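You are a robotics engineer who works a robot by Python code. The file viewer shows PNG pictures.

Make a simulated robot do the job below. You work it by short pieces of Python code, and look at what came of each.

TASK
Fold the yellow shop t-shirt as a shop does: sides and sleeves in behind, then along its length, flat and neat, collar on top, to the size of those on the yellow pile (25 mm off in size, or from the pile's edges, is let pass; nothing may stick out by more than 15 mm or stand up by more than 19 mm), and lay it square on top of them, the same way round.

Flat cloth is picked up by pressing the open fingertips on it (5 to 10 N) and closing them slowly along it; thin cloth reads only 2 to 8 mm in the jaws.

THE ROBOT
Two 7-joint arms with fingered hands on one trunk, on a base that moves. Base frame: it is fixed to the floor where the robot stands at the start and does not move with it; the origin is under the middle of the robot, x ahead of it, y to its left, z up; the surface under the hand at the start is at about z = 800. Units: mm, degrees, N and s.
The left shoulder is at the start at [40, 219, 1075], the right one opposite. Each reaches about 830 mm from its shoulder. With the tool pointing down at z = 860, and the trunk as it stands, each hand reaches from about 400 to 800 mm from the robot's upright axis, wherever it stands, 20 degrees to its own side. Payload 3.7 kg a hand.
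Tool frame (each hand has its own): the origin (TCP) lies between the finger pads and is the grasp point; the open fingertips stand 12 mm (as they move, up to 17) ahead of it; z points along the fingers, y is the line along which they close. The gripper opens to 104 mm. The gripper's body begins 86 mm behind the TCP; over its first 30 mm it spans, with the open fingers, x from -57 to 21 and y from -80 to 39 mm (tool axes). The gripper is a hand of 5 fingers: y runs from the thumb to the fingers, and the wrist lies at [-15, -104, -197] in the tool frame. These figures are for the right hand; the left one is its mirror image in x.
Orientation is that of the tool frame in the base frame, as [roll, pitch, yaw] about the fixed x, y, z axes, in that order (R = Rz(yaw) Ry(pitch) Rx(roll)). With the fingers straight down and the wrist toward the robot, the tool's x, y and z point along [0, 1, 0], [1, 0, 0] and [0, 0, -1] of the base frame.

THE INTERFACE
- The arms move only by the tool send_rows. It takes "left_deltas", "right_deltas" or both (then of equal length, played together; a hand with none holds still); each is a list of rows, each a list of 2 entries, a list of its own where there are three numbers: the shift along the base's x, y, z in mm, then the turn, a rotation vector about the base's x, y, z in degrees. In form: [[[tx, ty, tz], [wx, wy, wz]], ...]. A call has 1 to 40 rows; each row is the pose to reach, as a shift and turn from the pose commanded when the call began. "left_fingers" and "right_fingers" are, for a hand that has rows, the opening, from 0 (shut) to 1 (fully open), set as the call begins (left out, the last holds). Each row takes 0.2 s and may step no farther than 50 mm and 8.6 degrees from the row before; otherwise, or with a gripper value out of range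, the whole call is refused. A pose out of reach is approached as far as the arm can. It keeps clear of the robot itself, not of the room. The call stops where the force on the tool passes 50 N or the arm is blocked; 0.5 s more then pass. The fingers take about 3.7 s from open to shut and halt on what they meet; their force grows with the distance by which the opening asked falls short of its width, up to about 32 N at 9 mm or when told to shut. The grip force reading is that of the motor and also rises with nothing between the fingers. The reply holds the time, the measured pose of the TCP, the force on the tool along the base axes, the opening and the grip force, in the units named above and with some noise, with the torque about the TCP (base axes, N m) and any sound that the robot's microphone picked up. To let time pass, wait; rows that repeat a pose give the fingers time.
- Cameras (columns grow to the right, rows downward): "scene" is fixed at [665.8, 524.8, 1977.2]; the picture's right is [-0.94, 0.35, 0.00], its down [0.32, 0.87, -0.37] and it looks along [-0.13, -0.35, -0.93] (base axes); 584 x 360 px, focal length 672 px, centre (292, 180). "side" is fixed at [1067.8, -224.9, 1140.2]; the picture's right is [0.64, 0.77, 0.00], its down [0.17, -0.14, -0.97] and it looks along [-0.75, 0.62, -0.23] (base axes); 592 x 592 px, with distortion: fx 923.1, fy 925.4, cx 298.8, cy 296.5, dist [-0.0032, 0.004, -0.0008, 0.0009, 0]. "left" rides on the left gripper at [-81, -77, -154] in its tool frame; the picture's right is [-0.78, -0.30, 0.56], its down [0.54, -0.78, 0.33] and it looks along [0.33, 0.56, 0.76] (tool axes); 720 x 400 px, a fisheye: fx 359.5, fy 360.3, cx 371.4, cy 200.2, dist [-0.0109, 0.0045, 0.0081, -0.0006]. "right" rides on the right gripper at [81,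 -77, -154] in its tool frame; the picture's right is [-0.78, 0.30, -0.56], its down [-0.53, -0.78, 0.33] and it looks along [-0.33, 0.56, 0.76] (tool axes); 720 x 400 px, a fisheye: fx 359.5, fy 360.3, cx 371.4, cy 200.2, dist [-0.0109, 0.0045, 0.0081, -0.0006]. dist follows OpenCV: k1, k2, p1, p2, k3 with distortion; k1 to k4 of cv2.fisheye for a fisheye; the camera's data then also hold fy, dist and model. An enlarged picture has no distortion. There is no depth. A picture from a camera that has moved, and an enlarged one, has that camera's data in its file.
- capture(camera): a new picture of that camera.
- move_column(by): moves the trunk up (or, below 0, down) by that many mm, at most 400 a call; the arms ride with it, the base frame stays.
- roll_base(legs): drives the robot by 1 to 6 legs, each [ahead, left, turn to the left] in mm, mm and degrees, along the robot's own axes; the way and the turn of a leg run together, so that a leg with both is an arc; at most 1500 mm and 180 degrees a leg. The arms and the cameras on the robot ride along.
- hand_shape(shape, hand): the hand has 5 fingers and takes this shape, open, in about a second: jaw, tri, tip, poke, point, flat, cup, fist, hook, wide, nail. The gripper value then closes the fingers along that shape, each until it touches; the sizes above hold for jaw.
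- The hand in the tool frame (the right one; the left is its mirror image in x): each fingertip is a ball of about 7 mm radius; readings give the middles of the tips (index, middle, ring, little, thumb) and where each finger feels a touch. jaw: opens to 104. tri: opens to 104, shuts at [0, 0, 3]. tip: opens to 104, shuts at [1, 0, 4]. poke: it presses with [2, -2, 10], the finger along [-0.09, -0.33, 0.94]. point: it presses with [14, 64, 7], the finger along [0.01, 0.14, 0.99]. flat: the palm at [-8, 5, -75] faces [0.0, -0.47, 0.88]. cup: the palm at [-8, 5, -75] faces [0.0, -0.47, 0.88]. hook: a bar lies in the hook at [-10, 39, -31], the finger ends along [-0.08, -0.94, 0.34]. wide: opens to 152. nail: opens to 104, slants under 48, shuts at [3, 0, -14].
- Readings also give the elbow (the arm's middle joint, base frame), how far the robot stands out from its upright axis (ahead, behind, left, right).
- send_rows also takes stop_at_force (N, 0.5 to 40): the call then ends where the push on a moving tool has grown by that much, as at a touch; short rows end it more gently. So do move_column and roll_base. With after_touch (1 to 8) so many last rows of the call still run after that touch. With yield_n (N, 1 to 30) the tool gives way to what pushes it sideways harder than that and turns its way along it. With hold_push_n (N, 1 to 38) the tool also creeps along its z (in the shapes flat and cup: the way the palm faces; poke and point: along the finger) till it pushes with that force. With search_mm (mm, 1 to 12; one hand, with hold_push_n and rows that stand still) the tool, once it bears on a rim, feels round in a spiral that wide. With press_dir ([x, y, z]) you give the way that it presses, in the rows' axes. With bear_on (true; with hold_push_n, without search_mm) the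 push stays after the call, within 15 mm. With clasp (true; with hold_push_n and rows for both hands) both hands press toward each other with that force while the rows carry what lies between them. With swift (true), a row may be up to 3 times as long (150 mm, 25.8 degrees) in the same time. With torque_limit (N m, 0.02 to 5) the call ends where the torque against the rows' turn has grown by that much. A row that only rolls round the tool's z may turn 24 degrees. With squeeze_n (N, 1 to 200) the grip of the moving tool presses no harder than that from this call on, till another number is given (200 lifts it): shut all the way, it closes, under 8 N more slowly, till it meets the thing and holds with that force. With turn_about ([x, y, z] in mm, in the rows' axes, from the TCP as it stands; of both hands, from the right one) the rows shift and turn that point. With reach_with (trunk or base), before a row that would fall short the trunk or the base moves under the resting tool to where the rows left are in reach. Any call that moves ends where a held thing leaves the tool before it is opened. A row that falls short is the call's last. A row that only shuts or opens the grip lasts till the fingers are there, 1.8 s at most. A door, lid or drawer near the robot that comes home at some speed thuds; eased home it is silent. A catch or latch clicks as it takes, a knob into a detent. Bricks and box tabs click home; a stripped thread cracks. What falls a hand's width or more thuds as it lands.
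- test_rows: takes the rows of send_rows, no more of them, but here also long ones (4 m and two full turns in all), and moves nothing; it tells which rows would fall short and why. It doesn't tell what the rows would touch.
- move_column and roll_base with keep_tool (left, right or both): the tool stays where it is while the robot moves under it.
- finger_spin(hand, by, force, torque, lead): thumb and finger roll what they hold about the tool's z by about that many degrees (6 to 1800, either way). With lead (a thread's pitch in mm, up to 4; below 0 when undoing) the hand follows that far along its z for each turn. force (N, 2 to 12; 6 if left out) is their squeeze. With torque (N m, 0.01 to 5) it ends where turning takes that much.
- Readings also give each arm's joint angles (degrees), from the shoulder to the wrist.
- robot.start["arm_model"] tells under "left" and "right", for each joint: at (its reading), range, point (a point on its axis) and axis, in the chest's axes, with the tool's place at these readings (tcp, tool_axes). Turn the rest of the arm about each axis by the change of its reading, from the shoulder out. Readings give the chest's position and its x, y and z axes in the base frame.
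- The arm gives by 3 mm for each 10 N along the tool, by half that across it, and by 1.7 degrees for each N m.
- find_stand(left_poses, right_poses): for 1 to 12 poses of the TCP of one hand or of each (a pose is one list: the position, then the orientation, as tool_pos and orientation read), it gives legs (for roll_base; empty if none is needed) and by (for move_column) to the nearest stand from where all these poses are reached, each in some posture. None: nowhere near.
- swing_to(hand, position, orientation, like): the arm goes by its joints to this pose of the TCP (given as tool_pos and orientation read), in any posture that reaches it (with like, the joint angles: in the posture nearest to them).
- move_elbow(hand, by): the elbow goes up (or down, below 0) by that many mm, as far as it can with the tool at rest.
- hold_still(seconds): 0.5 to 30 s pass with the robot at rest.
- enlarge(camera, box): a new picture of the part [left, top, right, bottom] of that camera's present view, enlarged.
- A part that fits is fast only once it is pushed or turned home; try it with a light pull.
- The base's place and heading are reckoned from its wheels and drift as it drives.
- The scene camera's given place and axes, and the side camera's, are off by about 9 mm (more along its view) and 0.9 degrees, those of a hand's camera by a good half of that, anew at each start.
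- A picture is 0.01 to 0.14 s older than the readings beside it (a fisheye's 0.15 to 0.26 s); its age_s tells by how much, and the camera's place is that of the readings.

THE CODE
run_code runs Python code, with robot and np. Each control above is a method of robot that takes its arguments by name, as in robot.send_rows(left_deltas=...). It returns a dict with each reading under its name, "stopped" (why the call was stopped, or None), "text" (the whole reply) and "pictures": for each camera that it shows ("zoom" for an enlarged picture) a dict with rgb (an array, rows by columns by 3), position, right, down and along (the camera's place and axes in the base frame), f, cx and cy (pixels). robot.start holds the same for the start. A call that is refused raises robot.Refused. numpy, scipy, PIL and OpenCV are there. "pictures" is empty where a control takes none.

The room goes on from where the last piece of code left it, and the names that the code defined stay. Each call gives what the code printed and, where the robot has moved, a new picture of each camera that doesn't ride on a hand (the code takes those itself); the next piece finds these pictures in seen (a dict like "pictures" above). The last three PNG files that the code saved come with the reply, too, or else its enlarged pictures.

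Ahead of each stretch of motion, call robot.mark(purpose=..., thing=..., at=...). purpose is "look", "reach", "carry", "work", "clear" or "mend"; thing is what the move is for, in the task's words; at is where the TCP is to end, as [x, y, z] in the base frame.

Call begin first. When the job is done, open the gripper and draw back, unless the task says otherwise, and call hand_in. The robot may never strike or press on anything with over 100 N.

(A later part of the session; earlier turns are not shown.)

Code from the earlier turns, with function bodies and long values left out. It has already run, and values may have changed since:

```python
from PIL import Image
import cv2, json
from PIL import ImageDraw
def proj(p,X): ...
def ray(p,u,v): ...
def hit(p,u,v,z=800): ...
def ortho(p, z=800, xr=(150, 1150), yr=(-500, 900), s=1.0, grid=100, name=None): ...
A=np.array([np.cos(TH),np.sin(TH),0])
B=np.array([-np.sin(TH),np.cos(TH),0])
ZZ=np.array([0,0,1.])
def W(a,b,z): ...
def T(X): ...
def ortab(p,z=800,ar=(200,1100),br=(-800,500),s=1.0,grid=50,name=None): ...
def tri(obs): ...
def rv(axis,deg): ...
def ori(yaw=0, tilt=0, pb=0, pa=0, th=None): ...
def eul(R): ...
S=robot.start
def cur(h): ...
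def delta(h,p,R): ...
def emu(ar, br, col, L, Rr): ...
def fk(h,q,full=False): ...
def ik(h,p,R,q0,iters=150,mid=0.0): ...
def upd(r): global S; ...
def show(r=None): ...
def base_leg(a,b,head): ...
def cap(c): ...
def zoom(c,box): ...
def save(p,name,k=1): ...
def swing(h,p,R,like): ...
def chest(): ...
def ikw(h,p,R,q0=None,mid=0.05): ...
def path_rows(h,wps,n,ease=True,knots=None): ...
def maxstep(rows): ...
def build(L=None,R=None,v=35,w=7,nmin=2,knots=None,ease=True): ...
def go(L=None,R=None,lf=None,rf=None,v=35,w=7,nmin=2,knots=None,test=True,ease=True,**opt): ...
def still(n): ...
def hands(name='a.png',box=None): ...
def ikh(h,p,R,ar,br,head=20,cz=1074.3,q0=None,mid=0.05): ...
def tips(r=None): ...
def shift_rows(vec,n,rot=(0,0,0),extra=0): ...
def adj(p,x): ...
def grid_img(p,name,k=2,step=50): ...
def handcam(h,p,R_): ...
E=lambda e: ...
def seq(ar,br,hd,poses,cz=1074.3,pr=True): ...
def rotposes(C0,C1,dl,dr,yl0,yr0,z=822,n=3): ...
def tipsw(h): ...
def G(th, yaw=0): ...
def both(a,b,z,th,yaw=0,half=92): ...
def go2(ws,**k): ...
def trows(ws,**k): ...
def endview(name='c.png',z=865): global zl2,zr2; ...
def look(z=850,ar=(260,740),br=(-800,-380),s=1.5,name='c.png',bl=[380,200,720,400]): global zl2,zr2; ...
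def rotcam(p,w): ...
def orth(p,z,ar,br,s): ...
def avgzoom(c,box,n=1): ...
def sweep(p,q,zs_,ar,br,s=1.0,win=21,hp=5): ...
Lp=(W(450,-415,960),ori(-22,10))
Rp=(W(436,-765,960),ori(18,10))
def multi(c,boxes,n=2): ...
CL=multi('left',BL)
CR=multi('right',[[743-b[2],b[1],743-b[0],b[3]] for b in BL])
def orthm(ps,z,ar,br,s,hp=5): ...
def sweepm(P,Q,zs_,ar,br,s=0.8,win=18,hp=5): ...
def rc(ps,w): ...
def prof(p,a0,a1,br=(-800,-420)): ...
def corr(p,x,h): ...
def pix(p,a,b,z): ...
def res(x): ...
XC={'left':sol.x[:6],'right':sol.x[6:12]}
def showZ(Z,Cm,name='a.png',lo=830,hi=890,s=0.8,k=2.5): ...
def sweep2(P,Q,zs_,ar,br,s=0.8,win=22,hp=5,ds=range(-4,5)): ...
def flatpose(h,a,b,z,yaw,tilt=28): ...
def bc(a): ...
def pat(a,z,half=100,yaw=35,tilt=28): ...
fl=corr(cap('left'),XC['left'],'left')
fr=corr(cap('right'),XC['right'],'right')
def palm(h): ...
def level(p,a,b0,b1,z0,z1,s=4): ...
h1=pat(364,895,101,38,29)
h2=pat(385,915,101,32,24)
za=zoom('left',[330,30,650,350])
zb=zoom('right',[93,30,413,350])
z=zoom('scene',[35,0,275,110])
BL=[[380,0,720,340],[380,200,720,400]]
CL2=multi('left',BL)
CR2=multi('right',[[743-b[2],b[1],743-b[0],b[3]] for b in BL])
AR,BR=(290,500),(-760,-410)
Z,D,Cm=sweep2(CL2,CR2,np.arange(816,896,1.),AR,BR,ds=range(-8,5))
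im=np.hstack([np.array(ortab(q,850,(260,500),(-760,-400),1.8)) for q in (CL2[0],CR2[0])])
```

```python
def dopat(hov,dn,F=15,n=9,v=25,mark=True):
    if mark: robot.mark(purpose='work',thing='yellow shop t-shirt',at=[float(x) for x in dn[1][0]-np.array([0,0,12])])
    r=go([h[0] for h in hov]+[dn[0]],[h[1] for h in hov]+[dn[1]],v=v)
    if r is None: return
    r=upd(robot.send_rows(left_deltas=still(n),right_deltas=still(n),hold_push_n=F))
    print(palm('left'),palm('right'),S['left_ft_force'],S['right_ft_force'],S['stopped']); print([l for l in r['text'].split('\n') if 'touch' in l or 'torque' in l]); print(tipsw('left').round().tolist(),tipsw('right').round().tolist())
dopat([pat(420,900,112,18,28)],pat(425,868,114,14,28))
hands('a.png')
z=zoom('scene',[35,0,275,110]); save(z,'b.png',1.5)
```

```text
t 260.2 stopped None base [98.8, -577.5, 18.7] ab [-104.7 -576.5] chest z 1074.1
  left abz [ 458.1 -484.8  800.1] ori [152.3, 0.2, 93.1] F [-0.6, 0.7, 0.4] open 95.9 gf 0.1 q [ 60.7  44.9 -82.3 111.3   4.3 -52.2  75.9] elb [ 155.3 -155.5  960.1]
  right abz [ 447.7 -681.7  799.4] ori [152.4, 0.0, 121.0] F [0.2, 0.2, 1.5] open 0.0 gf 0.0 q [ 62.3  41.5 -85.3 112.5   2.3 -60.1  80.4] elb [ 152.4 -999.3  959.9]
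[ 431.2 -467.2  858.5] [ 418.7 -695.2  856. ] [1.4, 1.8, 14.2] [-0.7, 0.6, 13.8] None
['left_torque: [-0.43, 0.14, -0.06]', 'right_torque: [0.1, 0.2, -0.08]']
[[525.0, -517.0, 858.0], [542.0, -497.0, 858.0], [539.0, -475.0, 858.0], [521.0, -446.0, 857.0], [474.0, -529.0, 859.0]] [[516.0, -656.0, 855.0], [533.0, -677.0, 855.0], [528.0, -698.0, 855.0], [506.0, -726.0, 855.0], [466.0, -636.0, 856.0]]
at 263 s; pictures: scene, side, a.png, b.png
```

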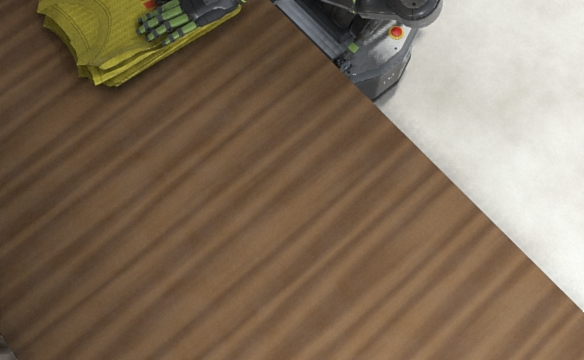

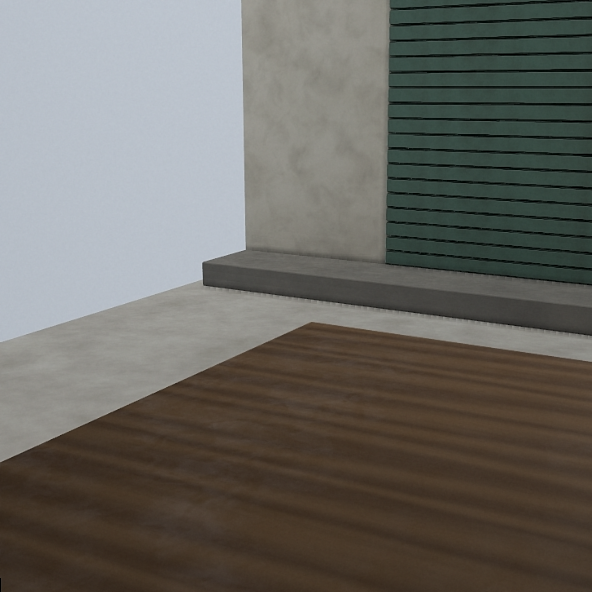

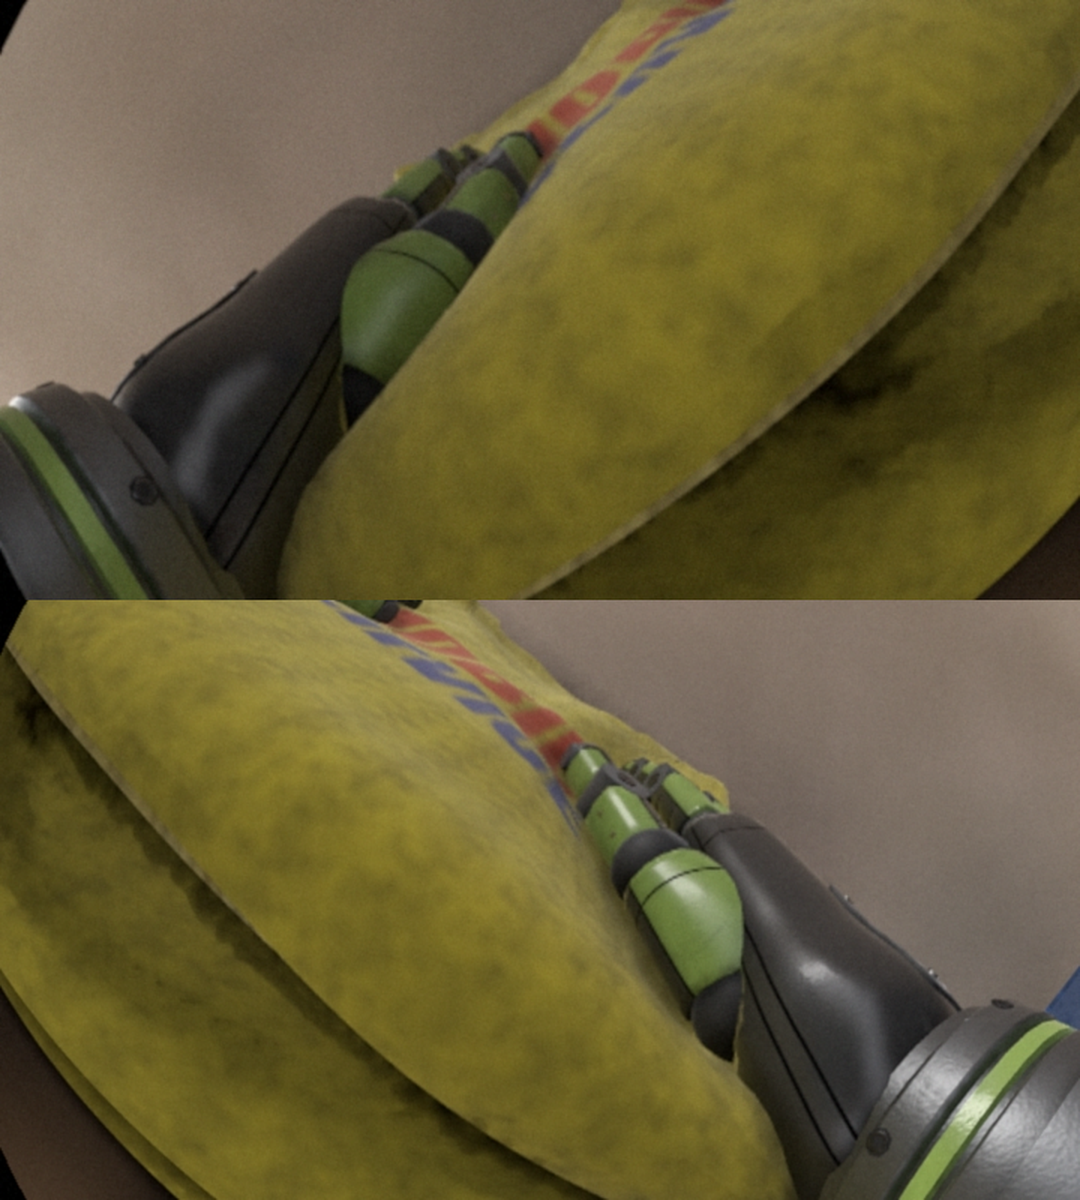

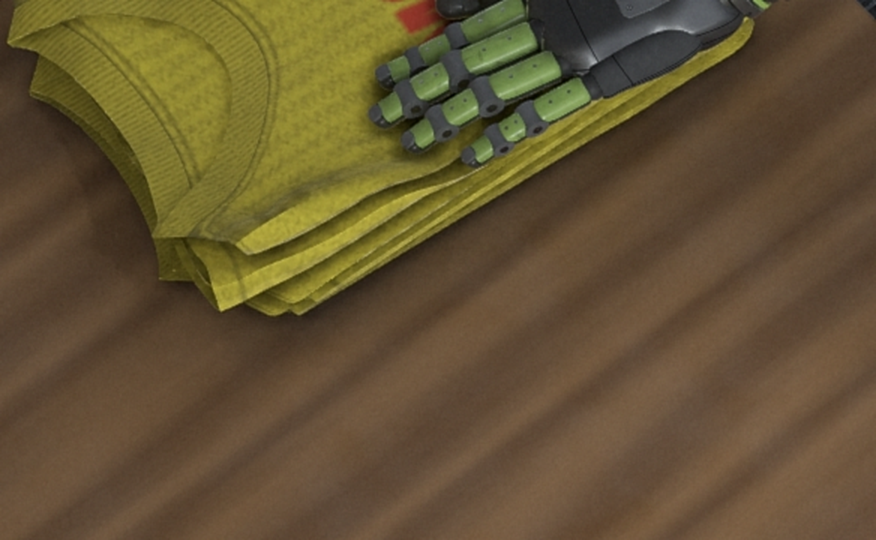

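```python
def pat2(aL,bL,aR,bR,z,yaw,tilt): return flatpose('left',aL,bL,z,-yaw-3,tilt),flatpose('right',aR,bR,z,yaw-3,tilt)
dopat([pat(432,893,114,14,27),pat2(535,-468,520,-712,905,14,24)],pat2(548,-468,532,-714,878,14,24),F=10,n=9)
hands('a.png')
z=zoom('scene',[35,0,275,110]); save(z,'b.png',1.5)
```

```text
t 268.7 stopped None base [98.8, -577.5, 18.7] ab [-104.7 -576.5] chest z 1074.5
  left abz [ 570.1 -483.   796.8] ori [156.2, -0.6, 92.8] F [-0.2, -0.3, 0.4] open 95.9 gf 0.0 q [ 69.3  33.5 -83.5  82.2  22.8 -37.9  60.8] elb [ 203. -208.  980.]
  right abz [ 556.2 -702.8  798.1] ori [156.2, 0.5, 121.1] F [0.5, -0.1, 1.2] open 0.0 gf 0.1 q [ 69.1  33.6 -83.8  85.8  18.6 -43.9  67. ] elb [ 187.7 -964.3  978.8]
[ 546.8 -468.5  861.6] [ 531.9 -715.2  858.4] [2.1, -0.1, 10.1] [2.1, 0.3, 8.5] None
['left_torque: [-0.18, -0.41, 0.0]', 'right_torque: [0.28, 0.01, 0.05]']
[[639.0, -519.0, 854.0], [657.0, -499.0, 854.0], [655.0, -476.0, 854.0], [636.0, -448.0, 856.0], [589.0, -533.0, 858.0]] [[630.0, -676.0, 852.0], [646.0, -696.0, 852.0], [640.0, -719.0, 850.0], [620.0, -745.0, 852.0], [580.0, -657.0, 854.0]]
at 271 s; pictures: scene, side, a.png, b.png
```

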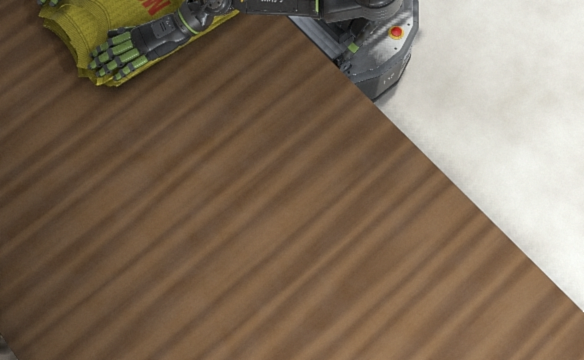

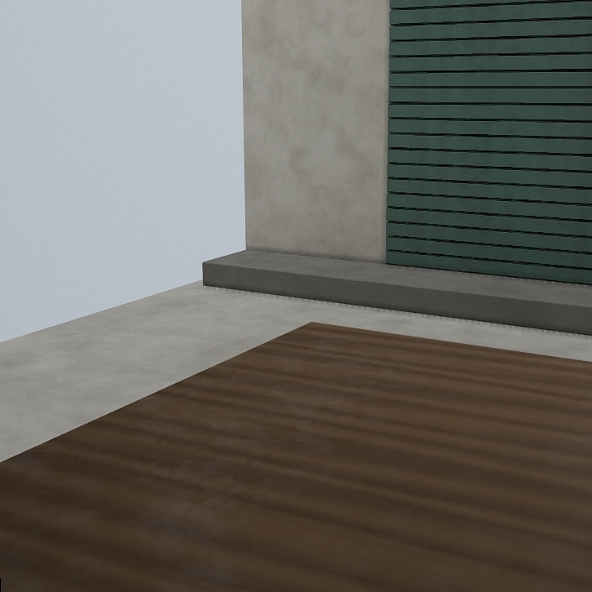

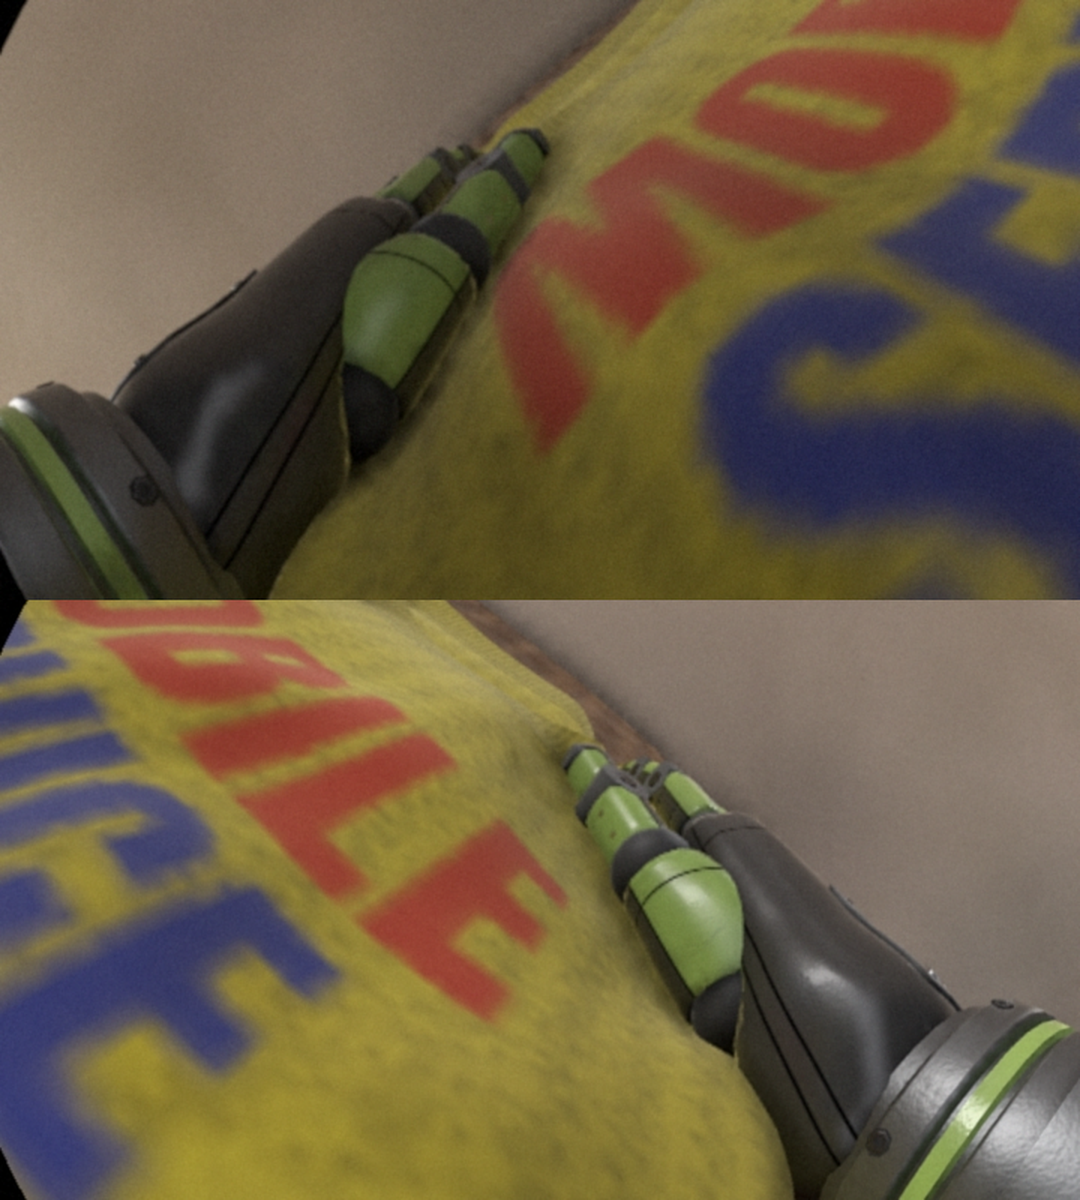

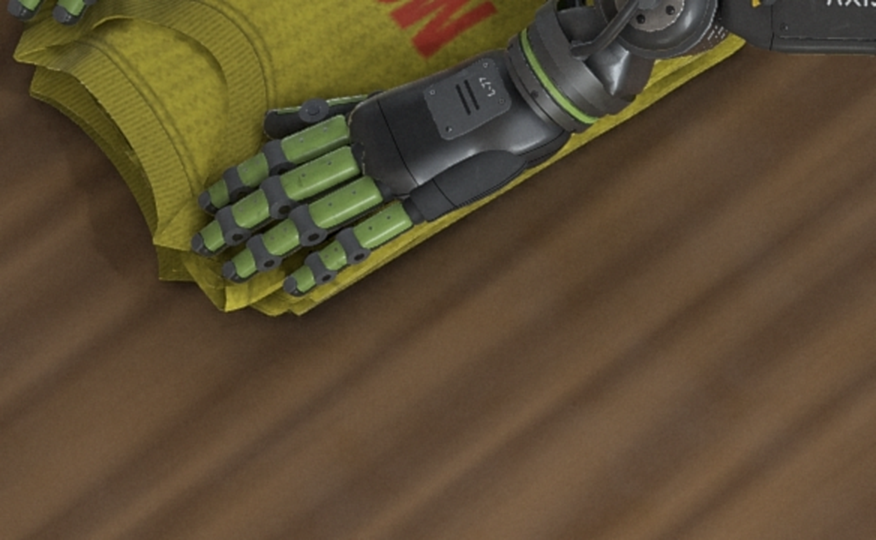

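```python
u=pat2(545,-466,529,-716,905,14,23)
robot.mark(purpose='clear',thing='yellow shop t-shirt',at=[float(x) for x in Rp[0]])
r=go([u[0],Lp],[u[1],Rp],v=35,knots=[0.35,1])
BL=[[480,60,720,330],[470,250,720,400],[400,130,600,330],[330,130,720,400]]
def grab():
    global CL,CR,fl,fr
    CL=multi('left',BL); CR=multi('right',[[743-b[2],b[1],743-b[0],b[3]] for b in BL]); fl=cap('left'); fr=cap('right')
XC0={k:v.copy() for k,v in XC.items()}
grab()
PL=[corr(p,XC['left'],'left') for p in CL]; PR=[corr(p,XC['right'],'right') for p in CR]
AR,BR=(290,700),(-760,-410)
Z,D,Cm=sweep2(PL,PR,np.arange(824,896,1.5),AR,BR,ds=range(-6,7))
for a0 in range(640,330,-40): print(a0,[ (int(D[int((AR[1]-a0)*.8),int((BR[1]-b0)*.8)])) for b0 in range(-480,-720,-40)])
showZ(Z,Cm-0.1)
im=np.hstack([np.array(ortab(q,860,(260,740),(-800,-380),1.5)) for q in (PL[3],PR[3])]); Image.fromarray(im).save('c.png')
z=zoom('scene',[35,0,275,110]); save(z,'b.png',1.5)
```

```text
t 274.6 stopped None base [98.8, -577.5, 18.7] ab [-104.7 -576.5] chest z 1073.5
  left abz [ 449.  -414.2  953. ] ori [171.0, -0.5, 88.0] F [-0.4, 0.5, -0.3] open 0.0 gf 0.0 q [ 91.9  53.5 -81.3 108.2  66.6 -61.8  38.8] elb [ 150.9 -123.  1083.9]
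  right abz [ 434.2 -765.5  953.4] ori [170.8, 0.4, 127.8] F [0.5, 0.2, 0.2] open 0.0 gf 0.0 q [ 90.8  53.8 -79.7 110.7  64.2 -64.2  42.6] elb [  131.4 -1048.2  1080.1]
640 [-6, -6, -1, -6, -6, -6]
600 [-6, -6, 3, -6, 6, -6]
560 [-5, -5, -6, -6, -6, -6]
520 [-4, 6, -5, -6, -6, -6]
480 [-3, -5, -4, -5, -5, -6]
440 [-3, -4, -3, -3, -4, -4]
400 [-2, -2, -2, -2, -3, -3]
360 [4, -1, -1, -1, -2, -6]
at 275 s; pictures: scene, side, a.png, c.png, b.png
```

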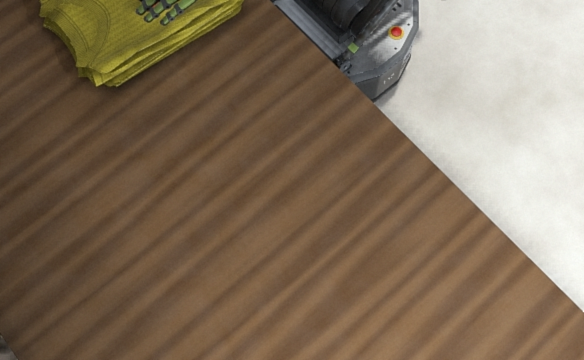

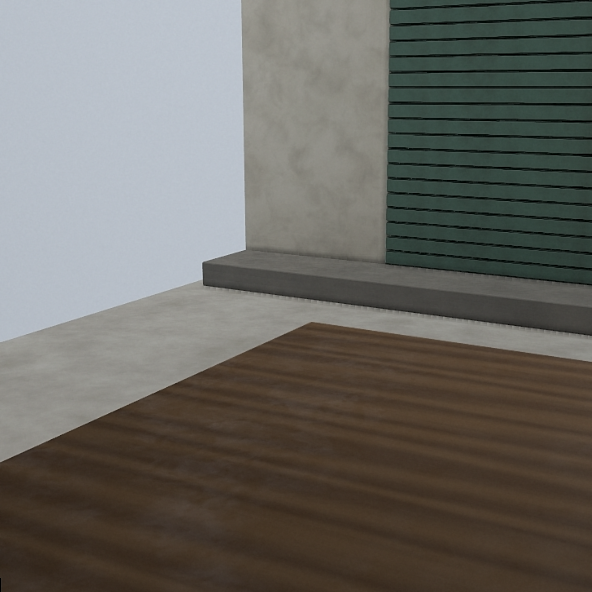

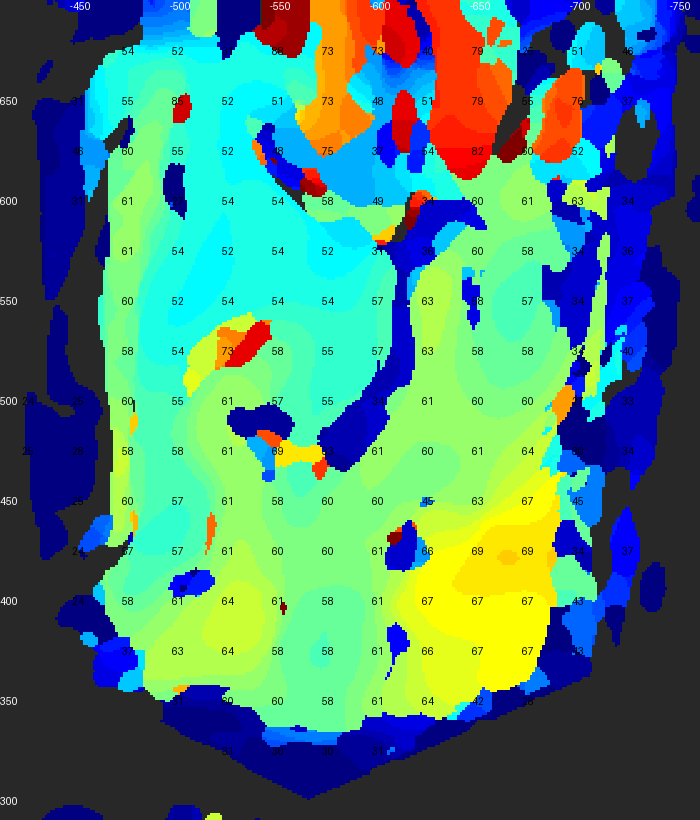

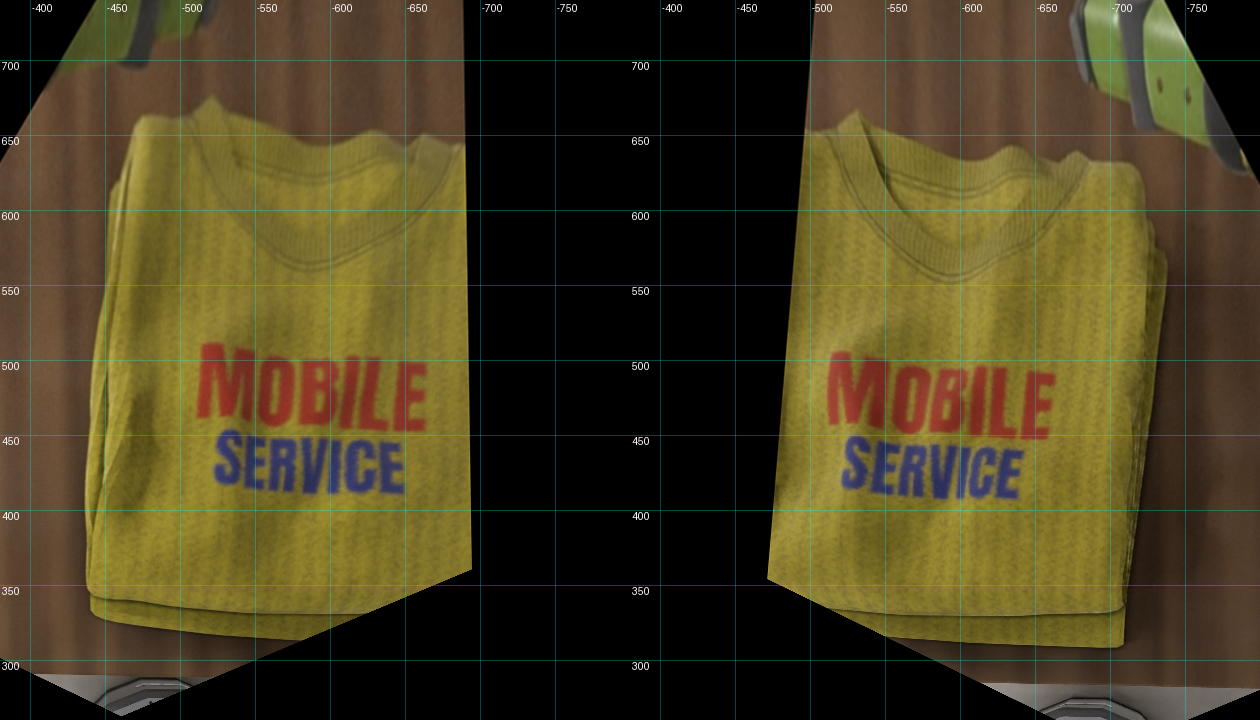

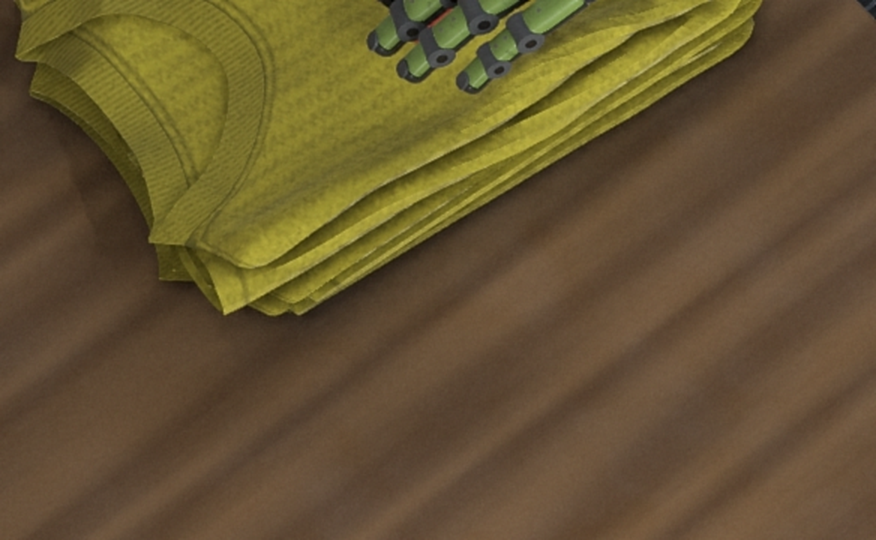

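```python
print(T(PL[0]['position']),T(PR[0]['position']))
im=np.vstack([np.array(ortab(q,850,(295,375),(-740,-420),4.0,grid=10)) for q in (PL[3],PR[3])]); Image.fromarray(im).point(lambda v:min(255,int(v*1.4))).save('a.png')
im=np.hstack([np.array(ortab(PL[3],850,(300,710),(-520,-410),2.6,grid=10)),np.array(ortab(PR[3],850,(300,710),(-770,-660),2.6,grid=10))]); Image.fromarray(im).point(lambda v:min(255,int(v*1.3))).save('b.png')
zs=zoom('scene',[30,0,150,92]); save(zs,'c.png',2)
```

```text
[ 328.7 -453.8 1091.2] [ 309.1 -717.6 1094.3]
at 275 s; pictures: a.png, b.png, c.png
```

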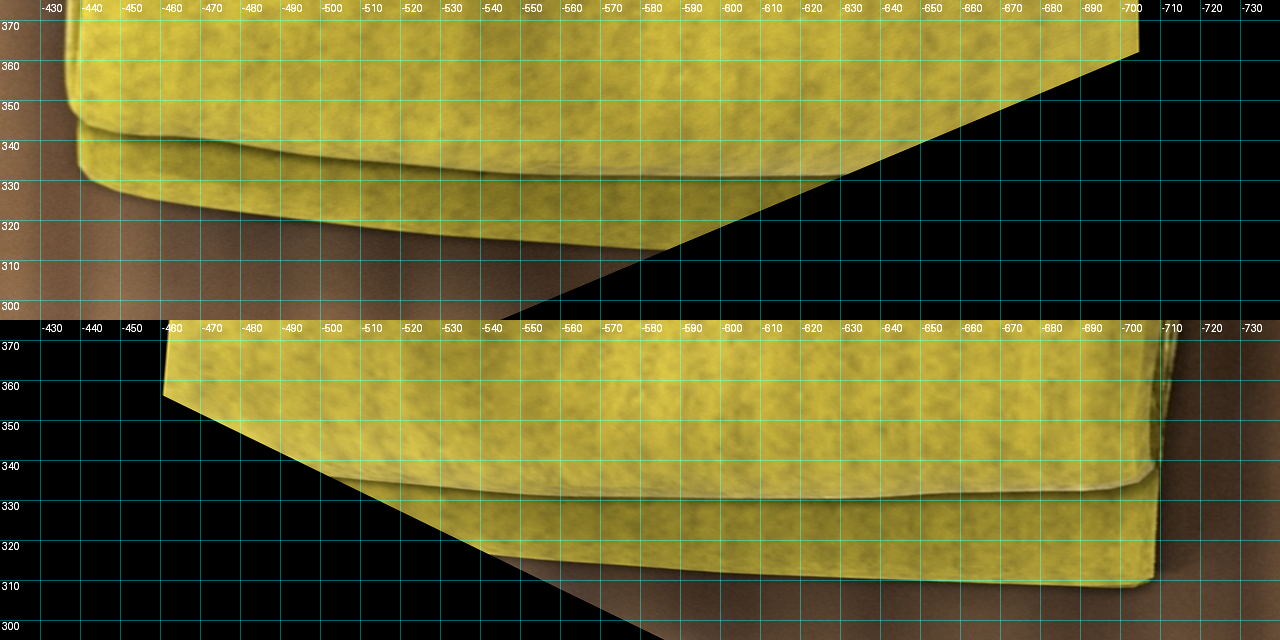

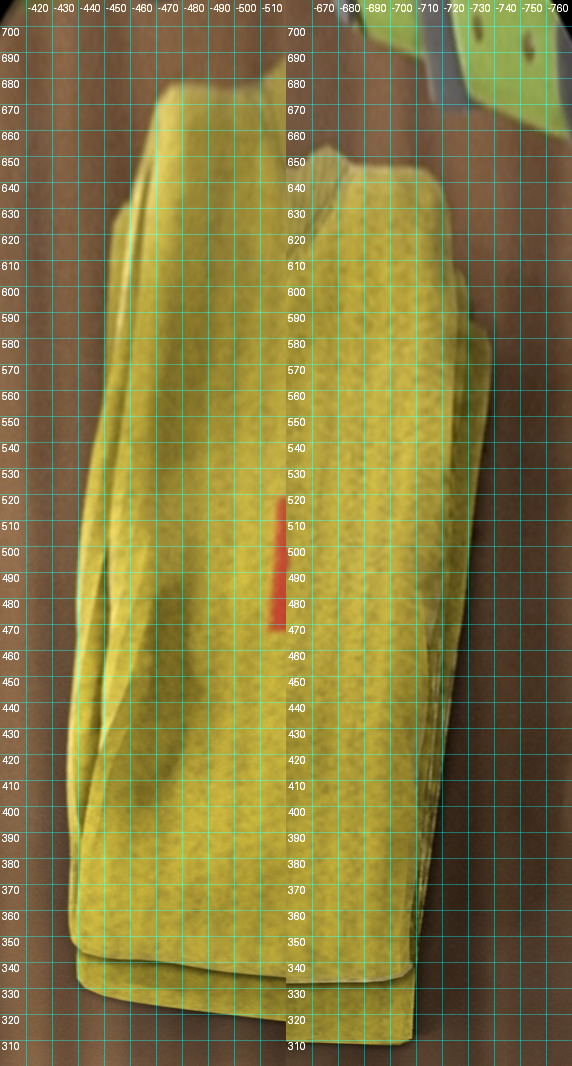

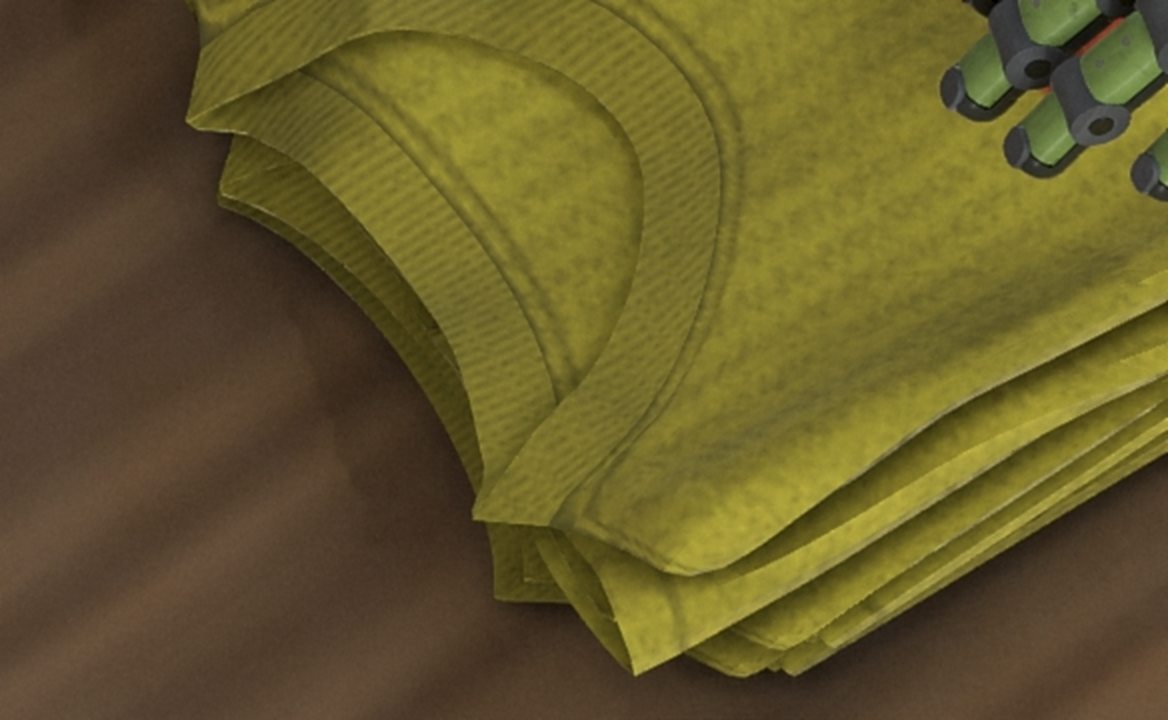

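```python
for nm,u,v,zz in [('my L tip',473,517,(848,856)),('my R tip',187,122,(842,852)),('my hem L bottom',635,677,(834,842)),('my hem L top',620,620,(846,852)),('my L shoulder',690,574,(850,858)),('pile L tip low',495,598,(805,815)),('pile L tip up',525,578,(815,825)),('pile R tip up',220,192,(815,825)),('pile R tip low',220,203,(805,815)),('pile L shoulder up',770,648,(825,835)),('pile L hem low',795,675,(800,808))]:
    print(nm,[T(hit(zs,u/2,v/2,z_))[:2].round(1).tolist() for z_ in zz])
```

```text
my L tip [[681.4, -527.5], [682.2, -521.8]]
my R tip [[671.5, -677.5], [672.7, -669.2]]
my hem L bottom [[674.7, -473.0], [675.6, -467.9]]
my hem L top [[669.9, -480.9], [670.6, -477.0]]
my L shoulder [[649.9, -477.9], [651.0, -472.7]]
pile L tip low [[685.7, -534.0], [686.7, -527.2]]
pile L tip up [[677.6, -527.1], [678.7, -520.3]]
pile R tip up [[673.6, -675.8], [674.7, -667.7]]
pile R tip low [[674.3, -680.9], [675.4, -672.9]]
pile L shoulder up [[643.3, -463.9], [644.7, -457.5]]
pile L hem low [[639.4, -469.1], [640.5, -464.1]]
at 275 s; pictures: none, as the robot has not moved
```

```python
MID={'right':np.array([-10.9,106.1,-19.]),'left':np.array([10.9,106.1,-19.])}
def fingp(h,a,b,z,yaw,tilt): Rm=ori(yaw,tilt); return W(a,b,z)-Rm@MID[h],Rm
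def fp2(aL,bL,aR,bR,z,yaw,tilt): return fingp('left',aL,bL,z,-yaw-3,tilt),fingp('right',aR,bR,z,yaw-3,tilt)
zs0=zs
h1=fp2(392,-512,384,-643,905,36,20); h2=fp2(384,-518,376,-637,866,38,22)
b_=build([h1[0],h2[0]],[h1[1],h2[1]],v=30); print(robot.test_rows(**b_)['text'][:200])
for h,(p,Rm) in zip(('left','right'),h2): q,e,er,el=ikw(h,p,Rm); print(np.round(q),round(e,1),T(el).round())
```

```text
every row is in reach
left fingertips at the last pose, as now bent (base frame): [[520.0, -372.0, 866.0], [538.0, -355.0, 865.0], [537.0, -331.0, 866.0], [521.0, -302.0, 869.0], [466.0, -384.0, 873.0
[ 52.  67. -77. 134.  23. -35.  50.] 0.0 [ 62. -81. 991.]
[ 51.  60. -77. 137.  14. -48.  58.] 0.0 [   69. -1068.   964.]
at 275 s; pictures: scene, side
```

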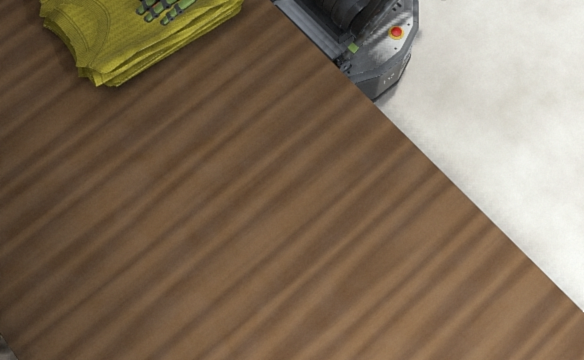

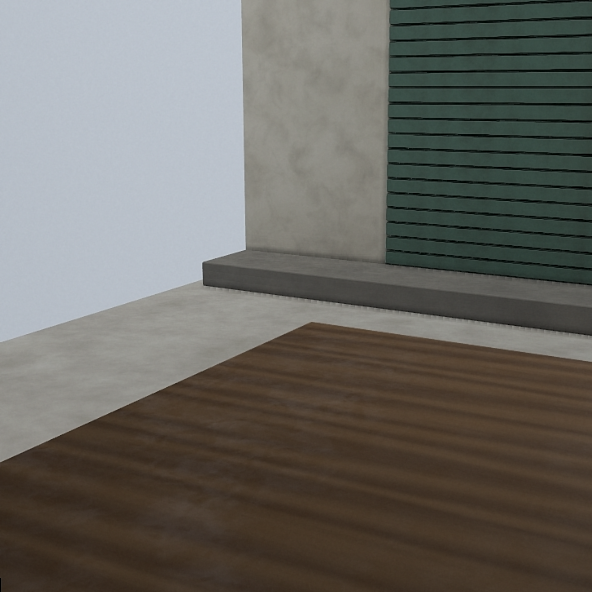

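```python
robot.mark(purpose='work',thing='yellow shop t-shirt',at=[float(x) for x in h2[1][0]-np.array([0,0,10])-7*A])
r=go([h1[0],h2[0]],[h1[1],h2[1]],v=30,knots=[0.7,1])
AX=rv(ZZ,-3)@A
rows=still(5)+shift_rows(-7*AX,4,extra=1)
r=upd(robot.send_rows(left_deltas=rows,right_deltas=rows,hold_push_n=5,press_dir=[0,0,-1])); show()
print(tipsw('left').round().tolist(),tipsw('right').round().tolist())
zs=zoom('scene',[30,0,150,92])
g0=zs0['rgb'].astype(float).mean(-1); g1=zs['rgb'].astype(float).mean(-1)
Image.fromarray(np.clip(np.dstack([g0,g1,g1])*2,0,255).astype(np.uint8)).resize((1168,720),Image.LANCZOS).save('b.png')
save(zs,'c.png',2); hands('a.png')
```

```text
t 278.1 stopped None base [98.8, -577.5, 18.7] ab [-104.7 -576.5] chest z 1073.6
  left abz [ 308.1 -465.5  808.2] ori [158.1, 0.1, 69.1] F [-0.2, 0.4, -0.3] open 0.0 gf 0.1 q [ 60.9  67.3 -86.7 134.1  19.2 -34.6  56.4] elb [  71.2  -79.2 1007.1]
  right abz [ 294.9 -680.   809. ] ori [158.5, 0.2, 144.9] F [0.1, 0.0, 0.6] open 0.0 gf 0.1 q [ 61.5  60.3 -88.7 137.4  11.8 -47.3  65.3] elb [   81.5 -1068.2   991.1]
t 280.6 stopped None base [98.8, -577.5, 18.7] ab [-104.7 -576.5] chest z 1073.6
  left abz [ 302.6 -465.7  796.2] ori [157.6, 0.1, 69.1] F [1.7, 1.1, 3.6] open 95.9 gf 0.1 q [ 56.9  67.3 -85.8 134.   14.  -34.   58.7] elb [ 65.8 -79.4 999.2]
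  right abz [ 288.7 -680.4  796.1] ori [158.2, 0.2, 145.3] F [1.3, 0.5, 2.4] open 95.9 gf 0.0 q [ 58.3  60.6 -88.8 137.2   7.8 -46.2  66.2] elb [   74.9 -1069.2   984. ]
[[354.0, -526.0, 856.0], [379.0, -517.0, 855.0], [386.0, -494.0, 856.0], [382.0, -461.0, 859.0], [303.0, -518.0, 861.0]] [[348.0, -625.0, 856.0], [368.0, -636.0, 856.0], [374.0, -660.0, 854.0], [366.0, -692.0, 858.0], [293.0, -628.0, 860.0]]
at 282 s; pictures: scene, side, b.png, c.png, a.png
```

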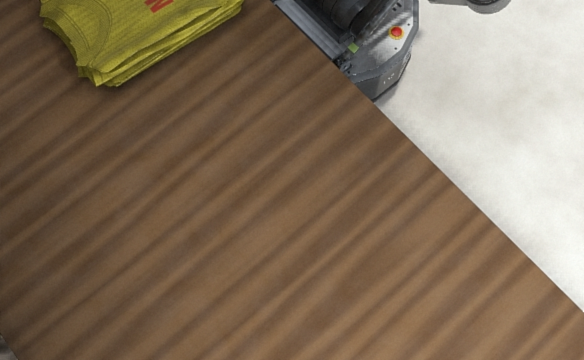

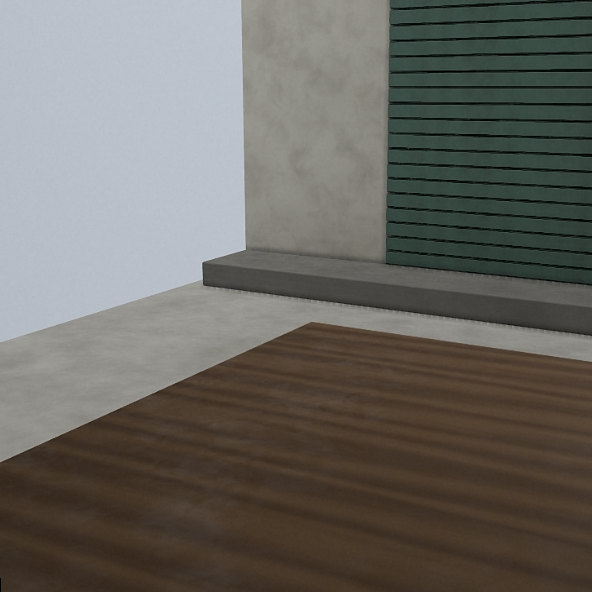

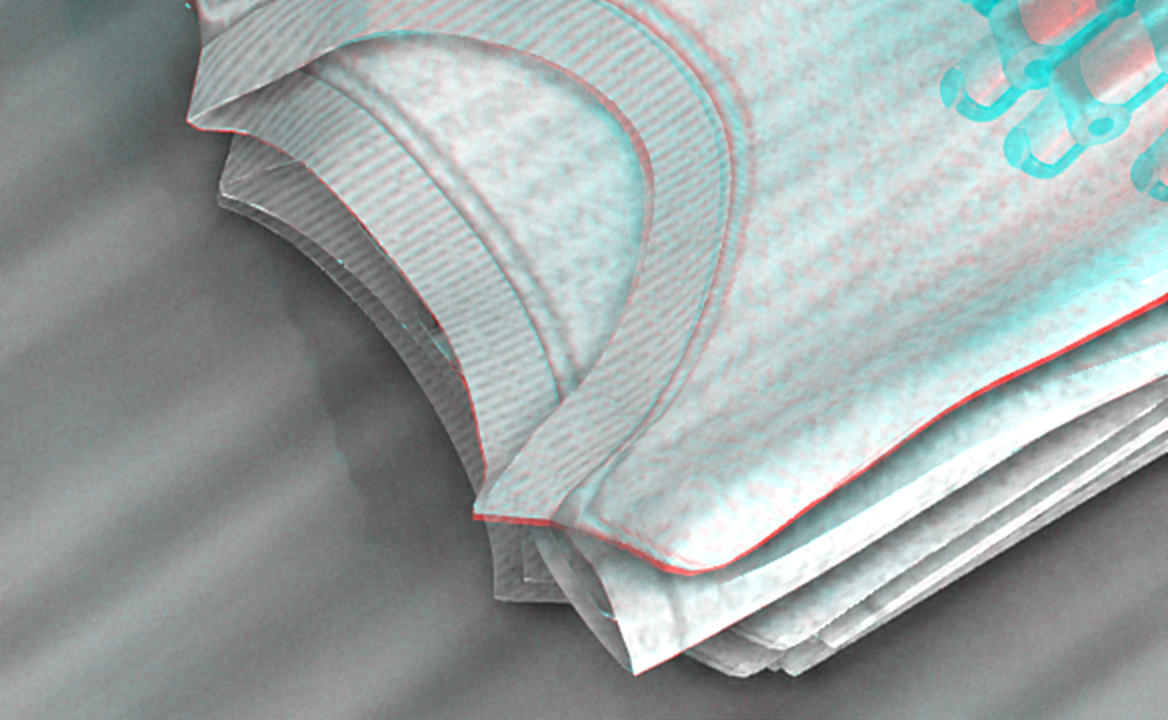

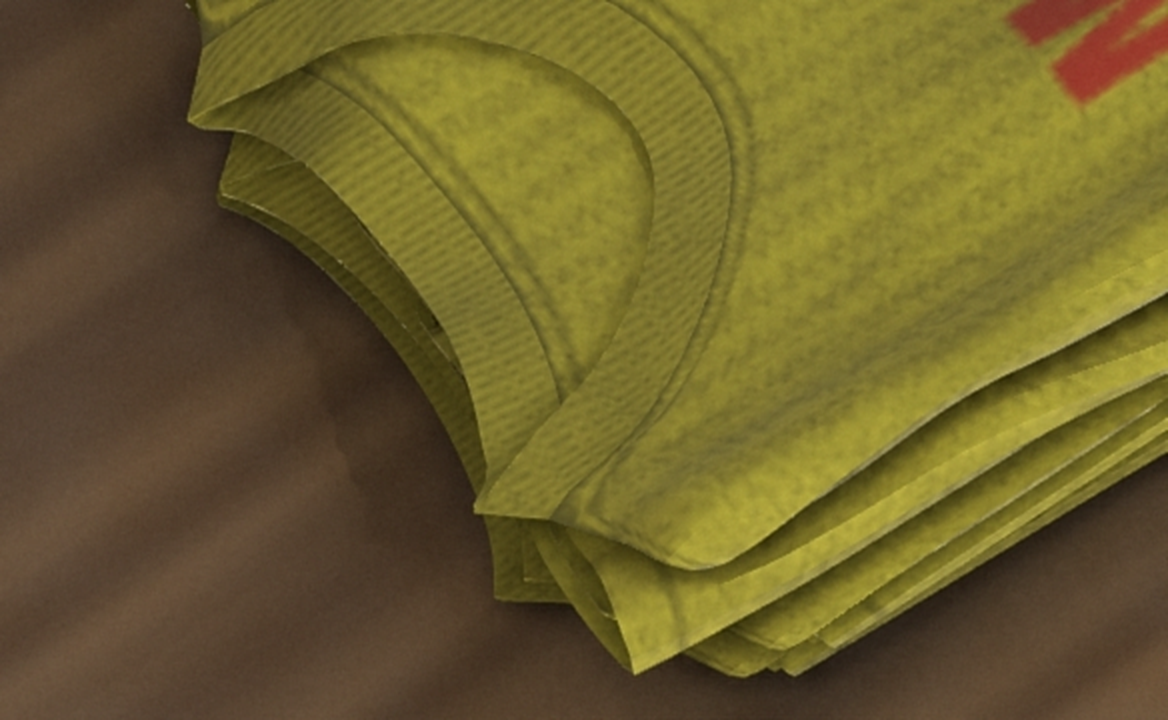

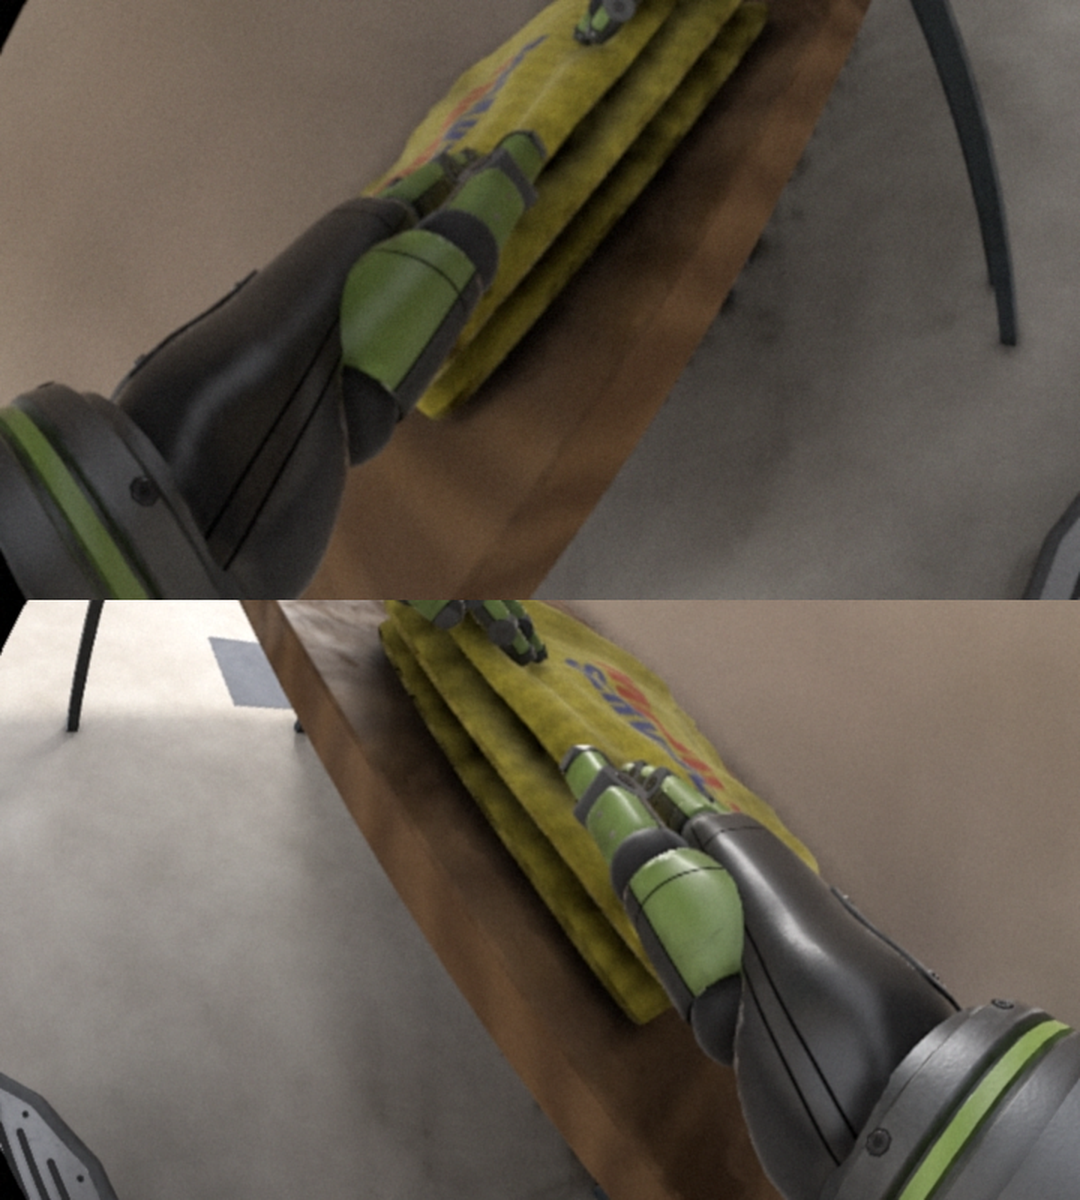

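```python
zs1=zs
def endpic():
    return zoom('left',[330,0,560,260]),zoom('right',[183,0,413,260])
e0=endpic()
rows=still(1)+shift_rows(-6*AX,4,extra=1)
r=upd(robot.send_rows(left_deltas=rows,right_deltas=rows,hold_push_n=6,press_dir=[0,0,-1])); show()
print(tipsw('left').round().tolist(),tipsw('right').round().tolist())
zs=zoom('scene',[30,0,150,92])
def diffpic(p0,p1,name):
    g0=p0['rgb'].astype(float).mean(-1); g1=p1['rgb'].astype(float).mean(-1)
    Image.fromarray(np.clip(np.dstack([g0,g1,g1])*2,0,255).astype(np.uint8)).resize((1168,720),Image.LANCZOS).save(name)
diffpic(zs1,zs,'b.png')
e1=endpic()
Image.fromarray(np.vstack([np.hstack([p['rgb'] for p in e0]),np.hstack([p['rgb'] for p in e1])])).save('a.png')
```

```text
t 284.0 stopped None base [98.8, -577.5, 18.7] ab [-104.7 -576.5] chest z 1073.6
  left abz [ 296.8 -465.9  794.8] ori [157.3, 0.0, 69.3] F [3.2, 1.0, 5.0] open 0.0 gf 0.0 q [ 55.4  67.8 -85.4 134.9  11.9 -34.3  59.7] elb [ 62.  -77.9 997. ]
  right abz [ 283.1 -680.2  794. ] ori [158.0, 0.2, 145.2] F [2.2, -0.1, 4.5] open 0.0 gf 0.0 q [ 56.9  60.8 -88.7 138.    5.9 -46.8  66.9] elb [   72.2 -1070.5   980.8]
[[348.0, -526.0, 855.0], [373.0, -517.0, 854.0], [380.0, -494.0, 855.0], [376.0, -460.0, 858.0], [297.0, -518.0, 860.0]] [[342.0, -624.0, 854.0], [364.0, -635.0, 856.0], [369.0, -659.0, 854.0], [361.0, -692.0, 855.0], [288.0, -628.0, 858.0]]
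at 285 s; pictures: scene, side, b.png, a.png
```

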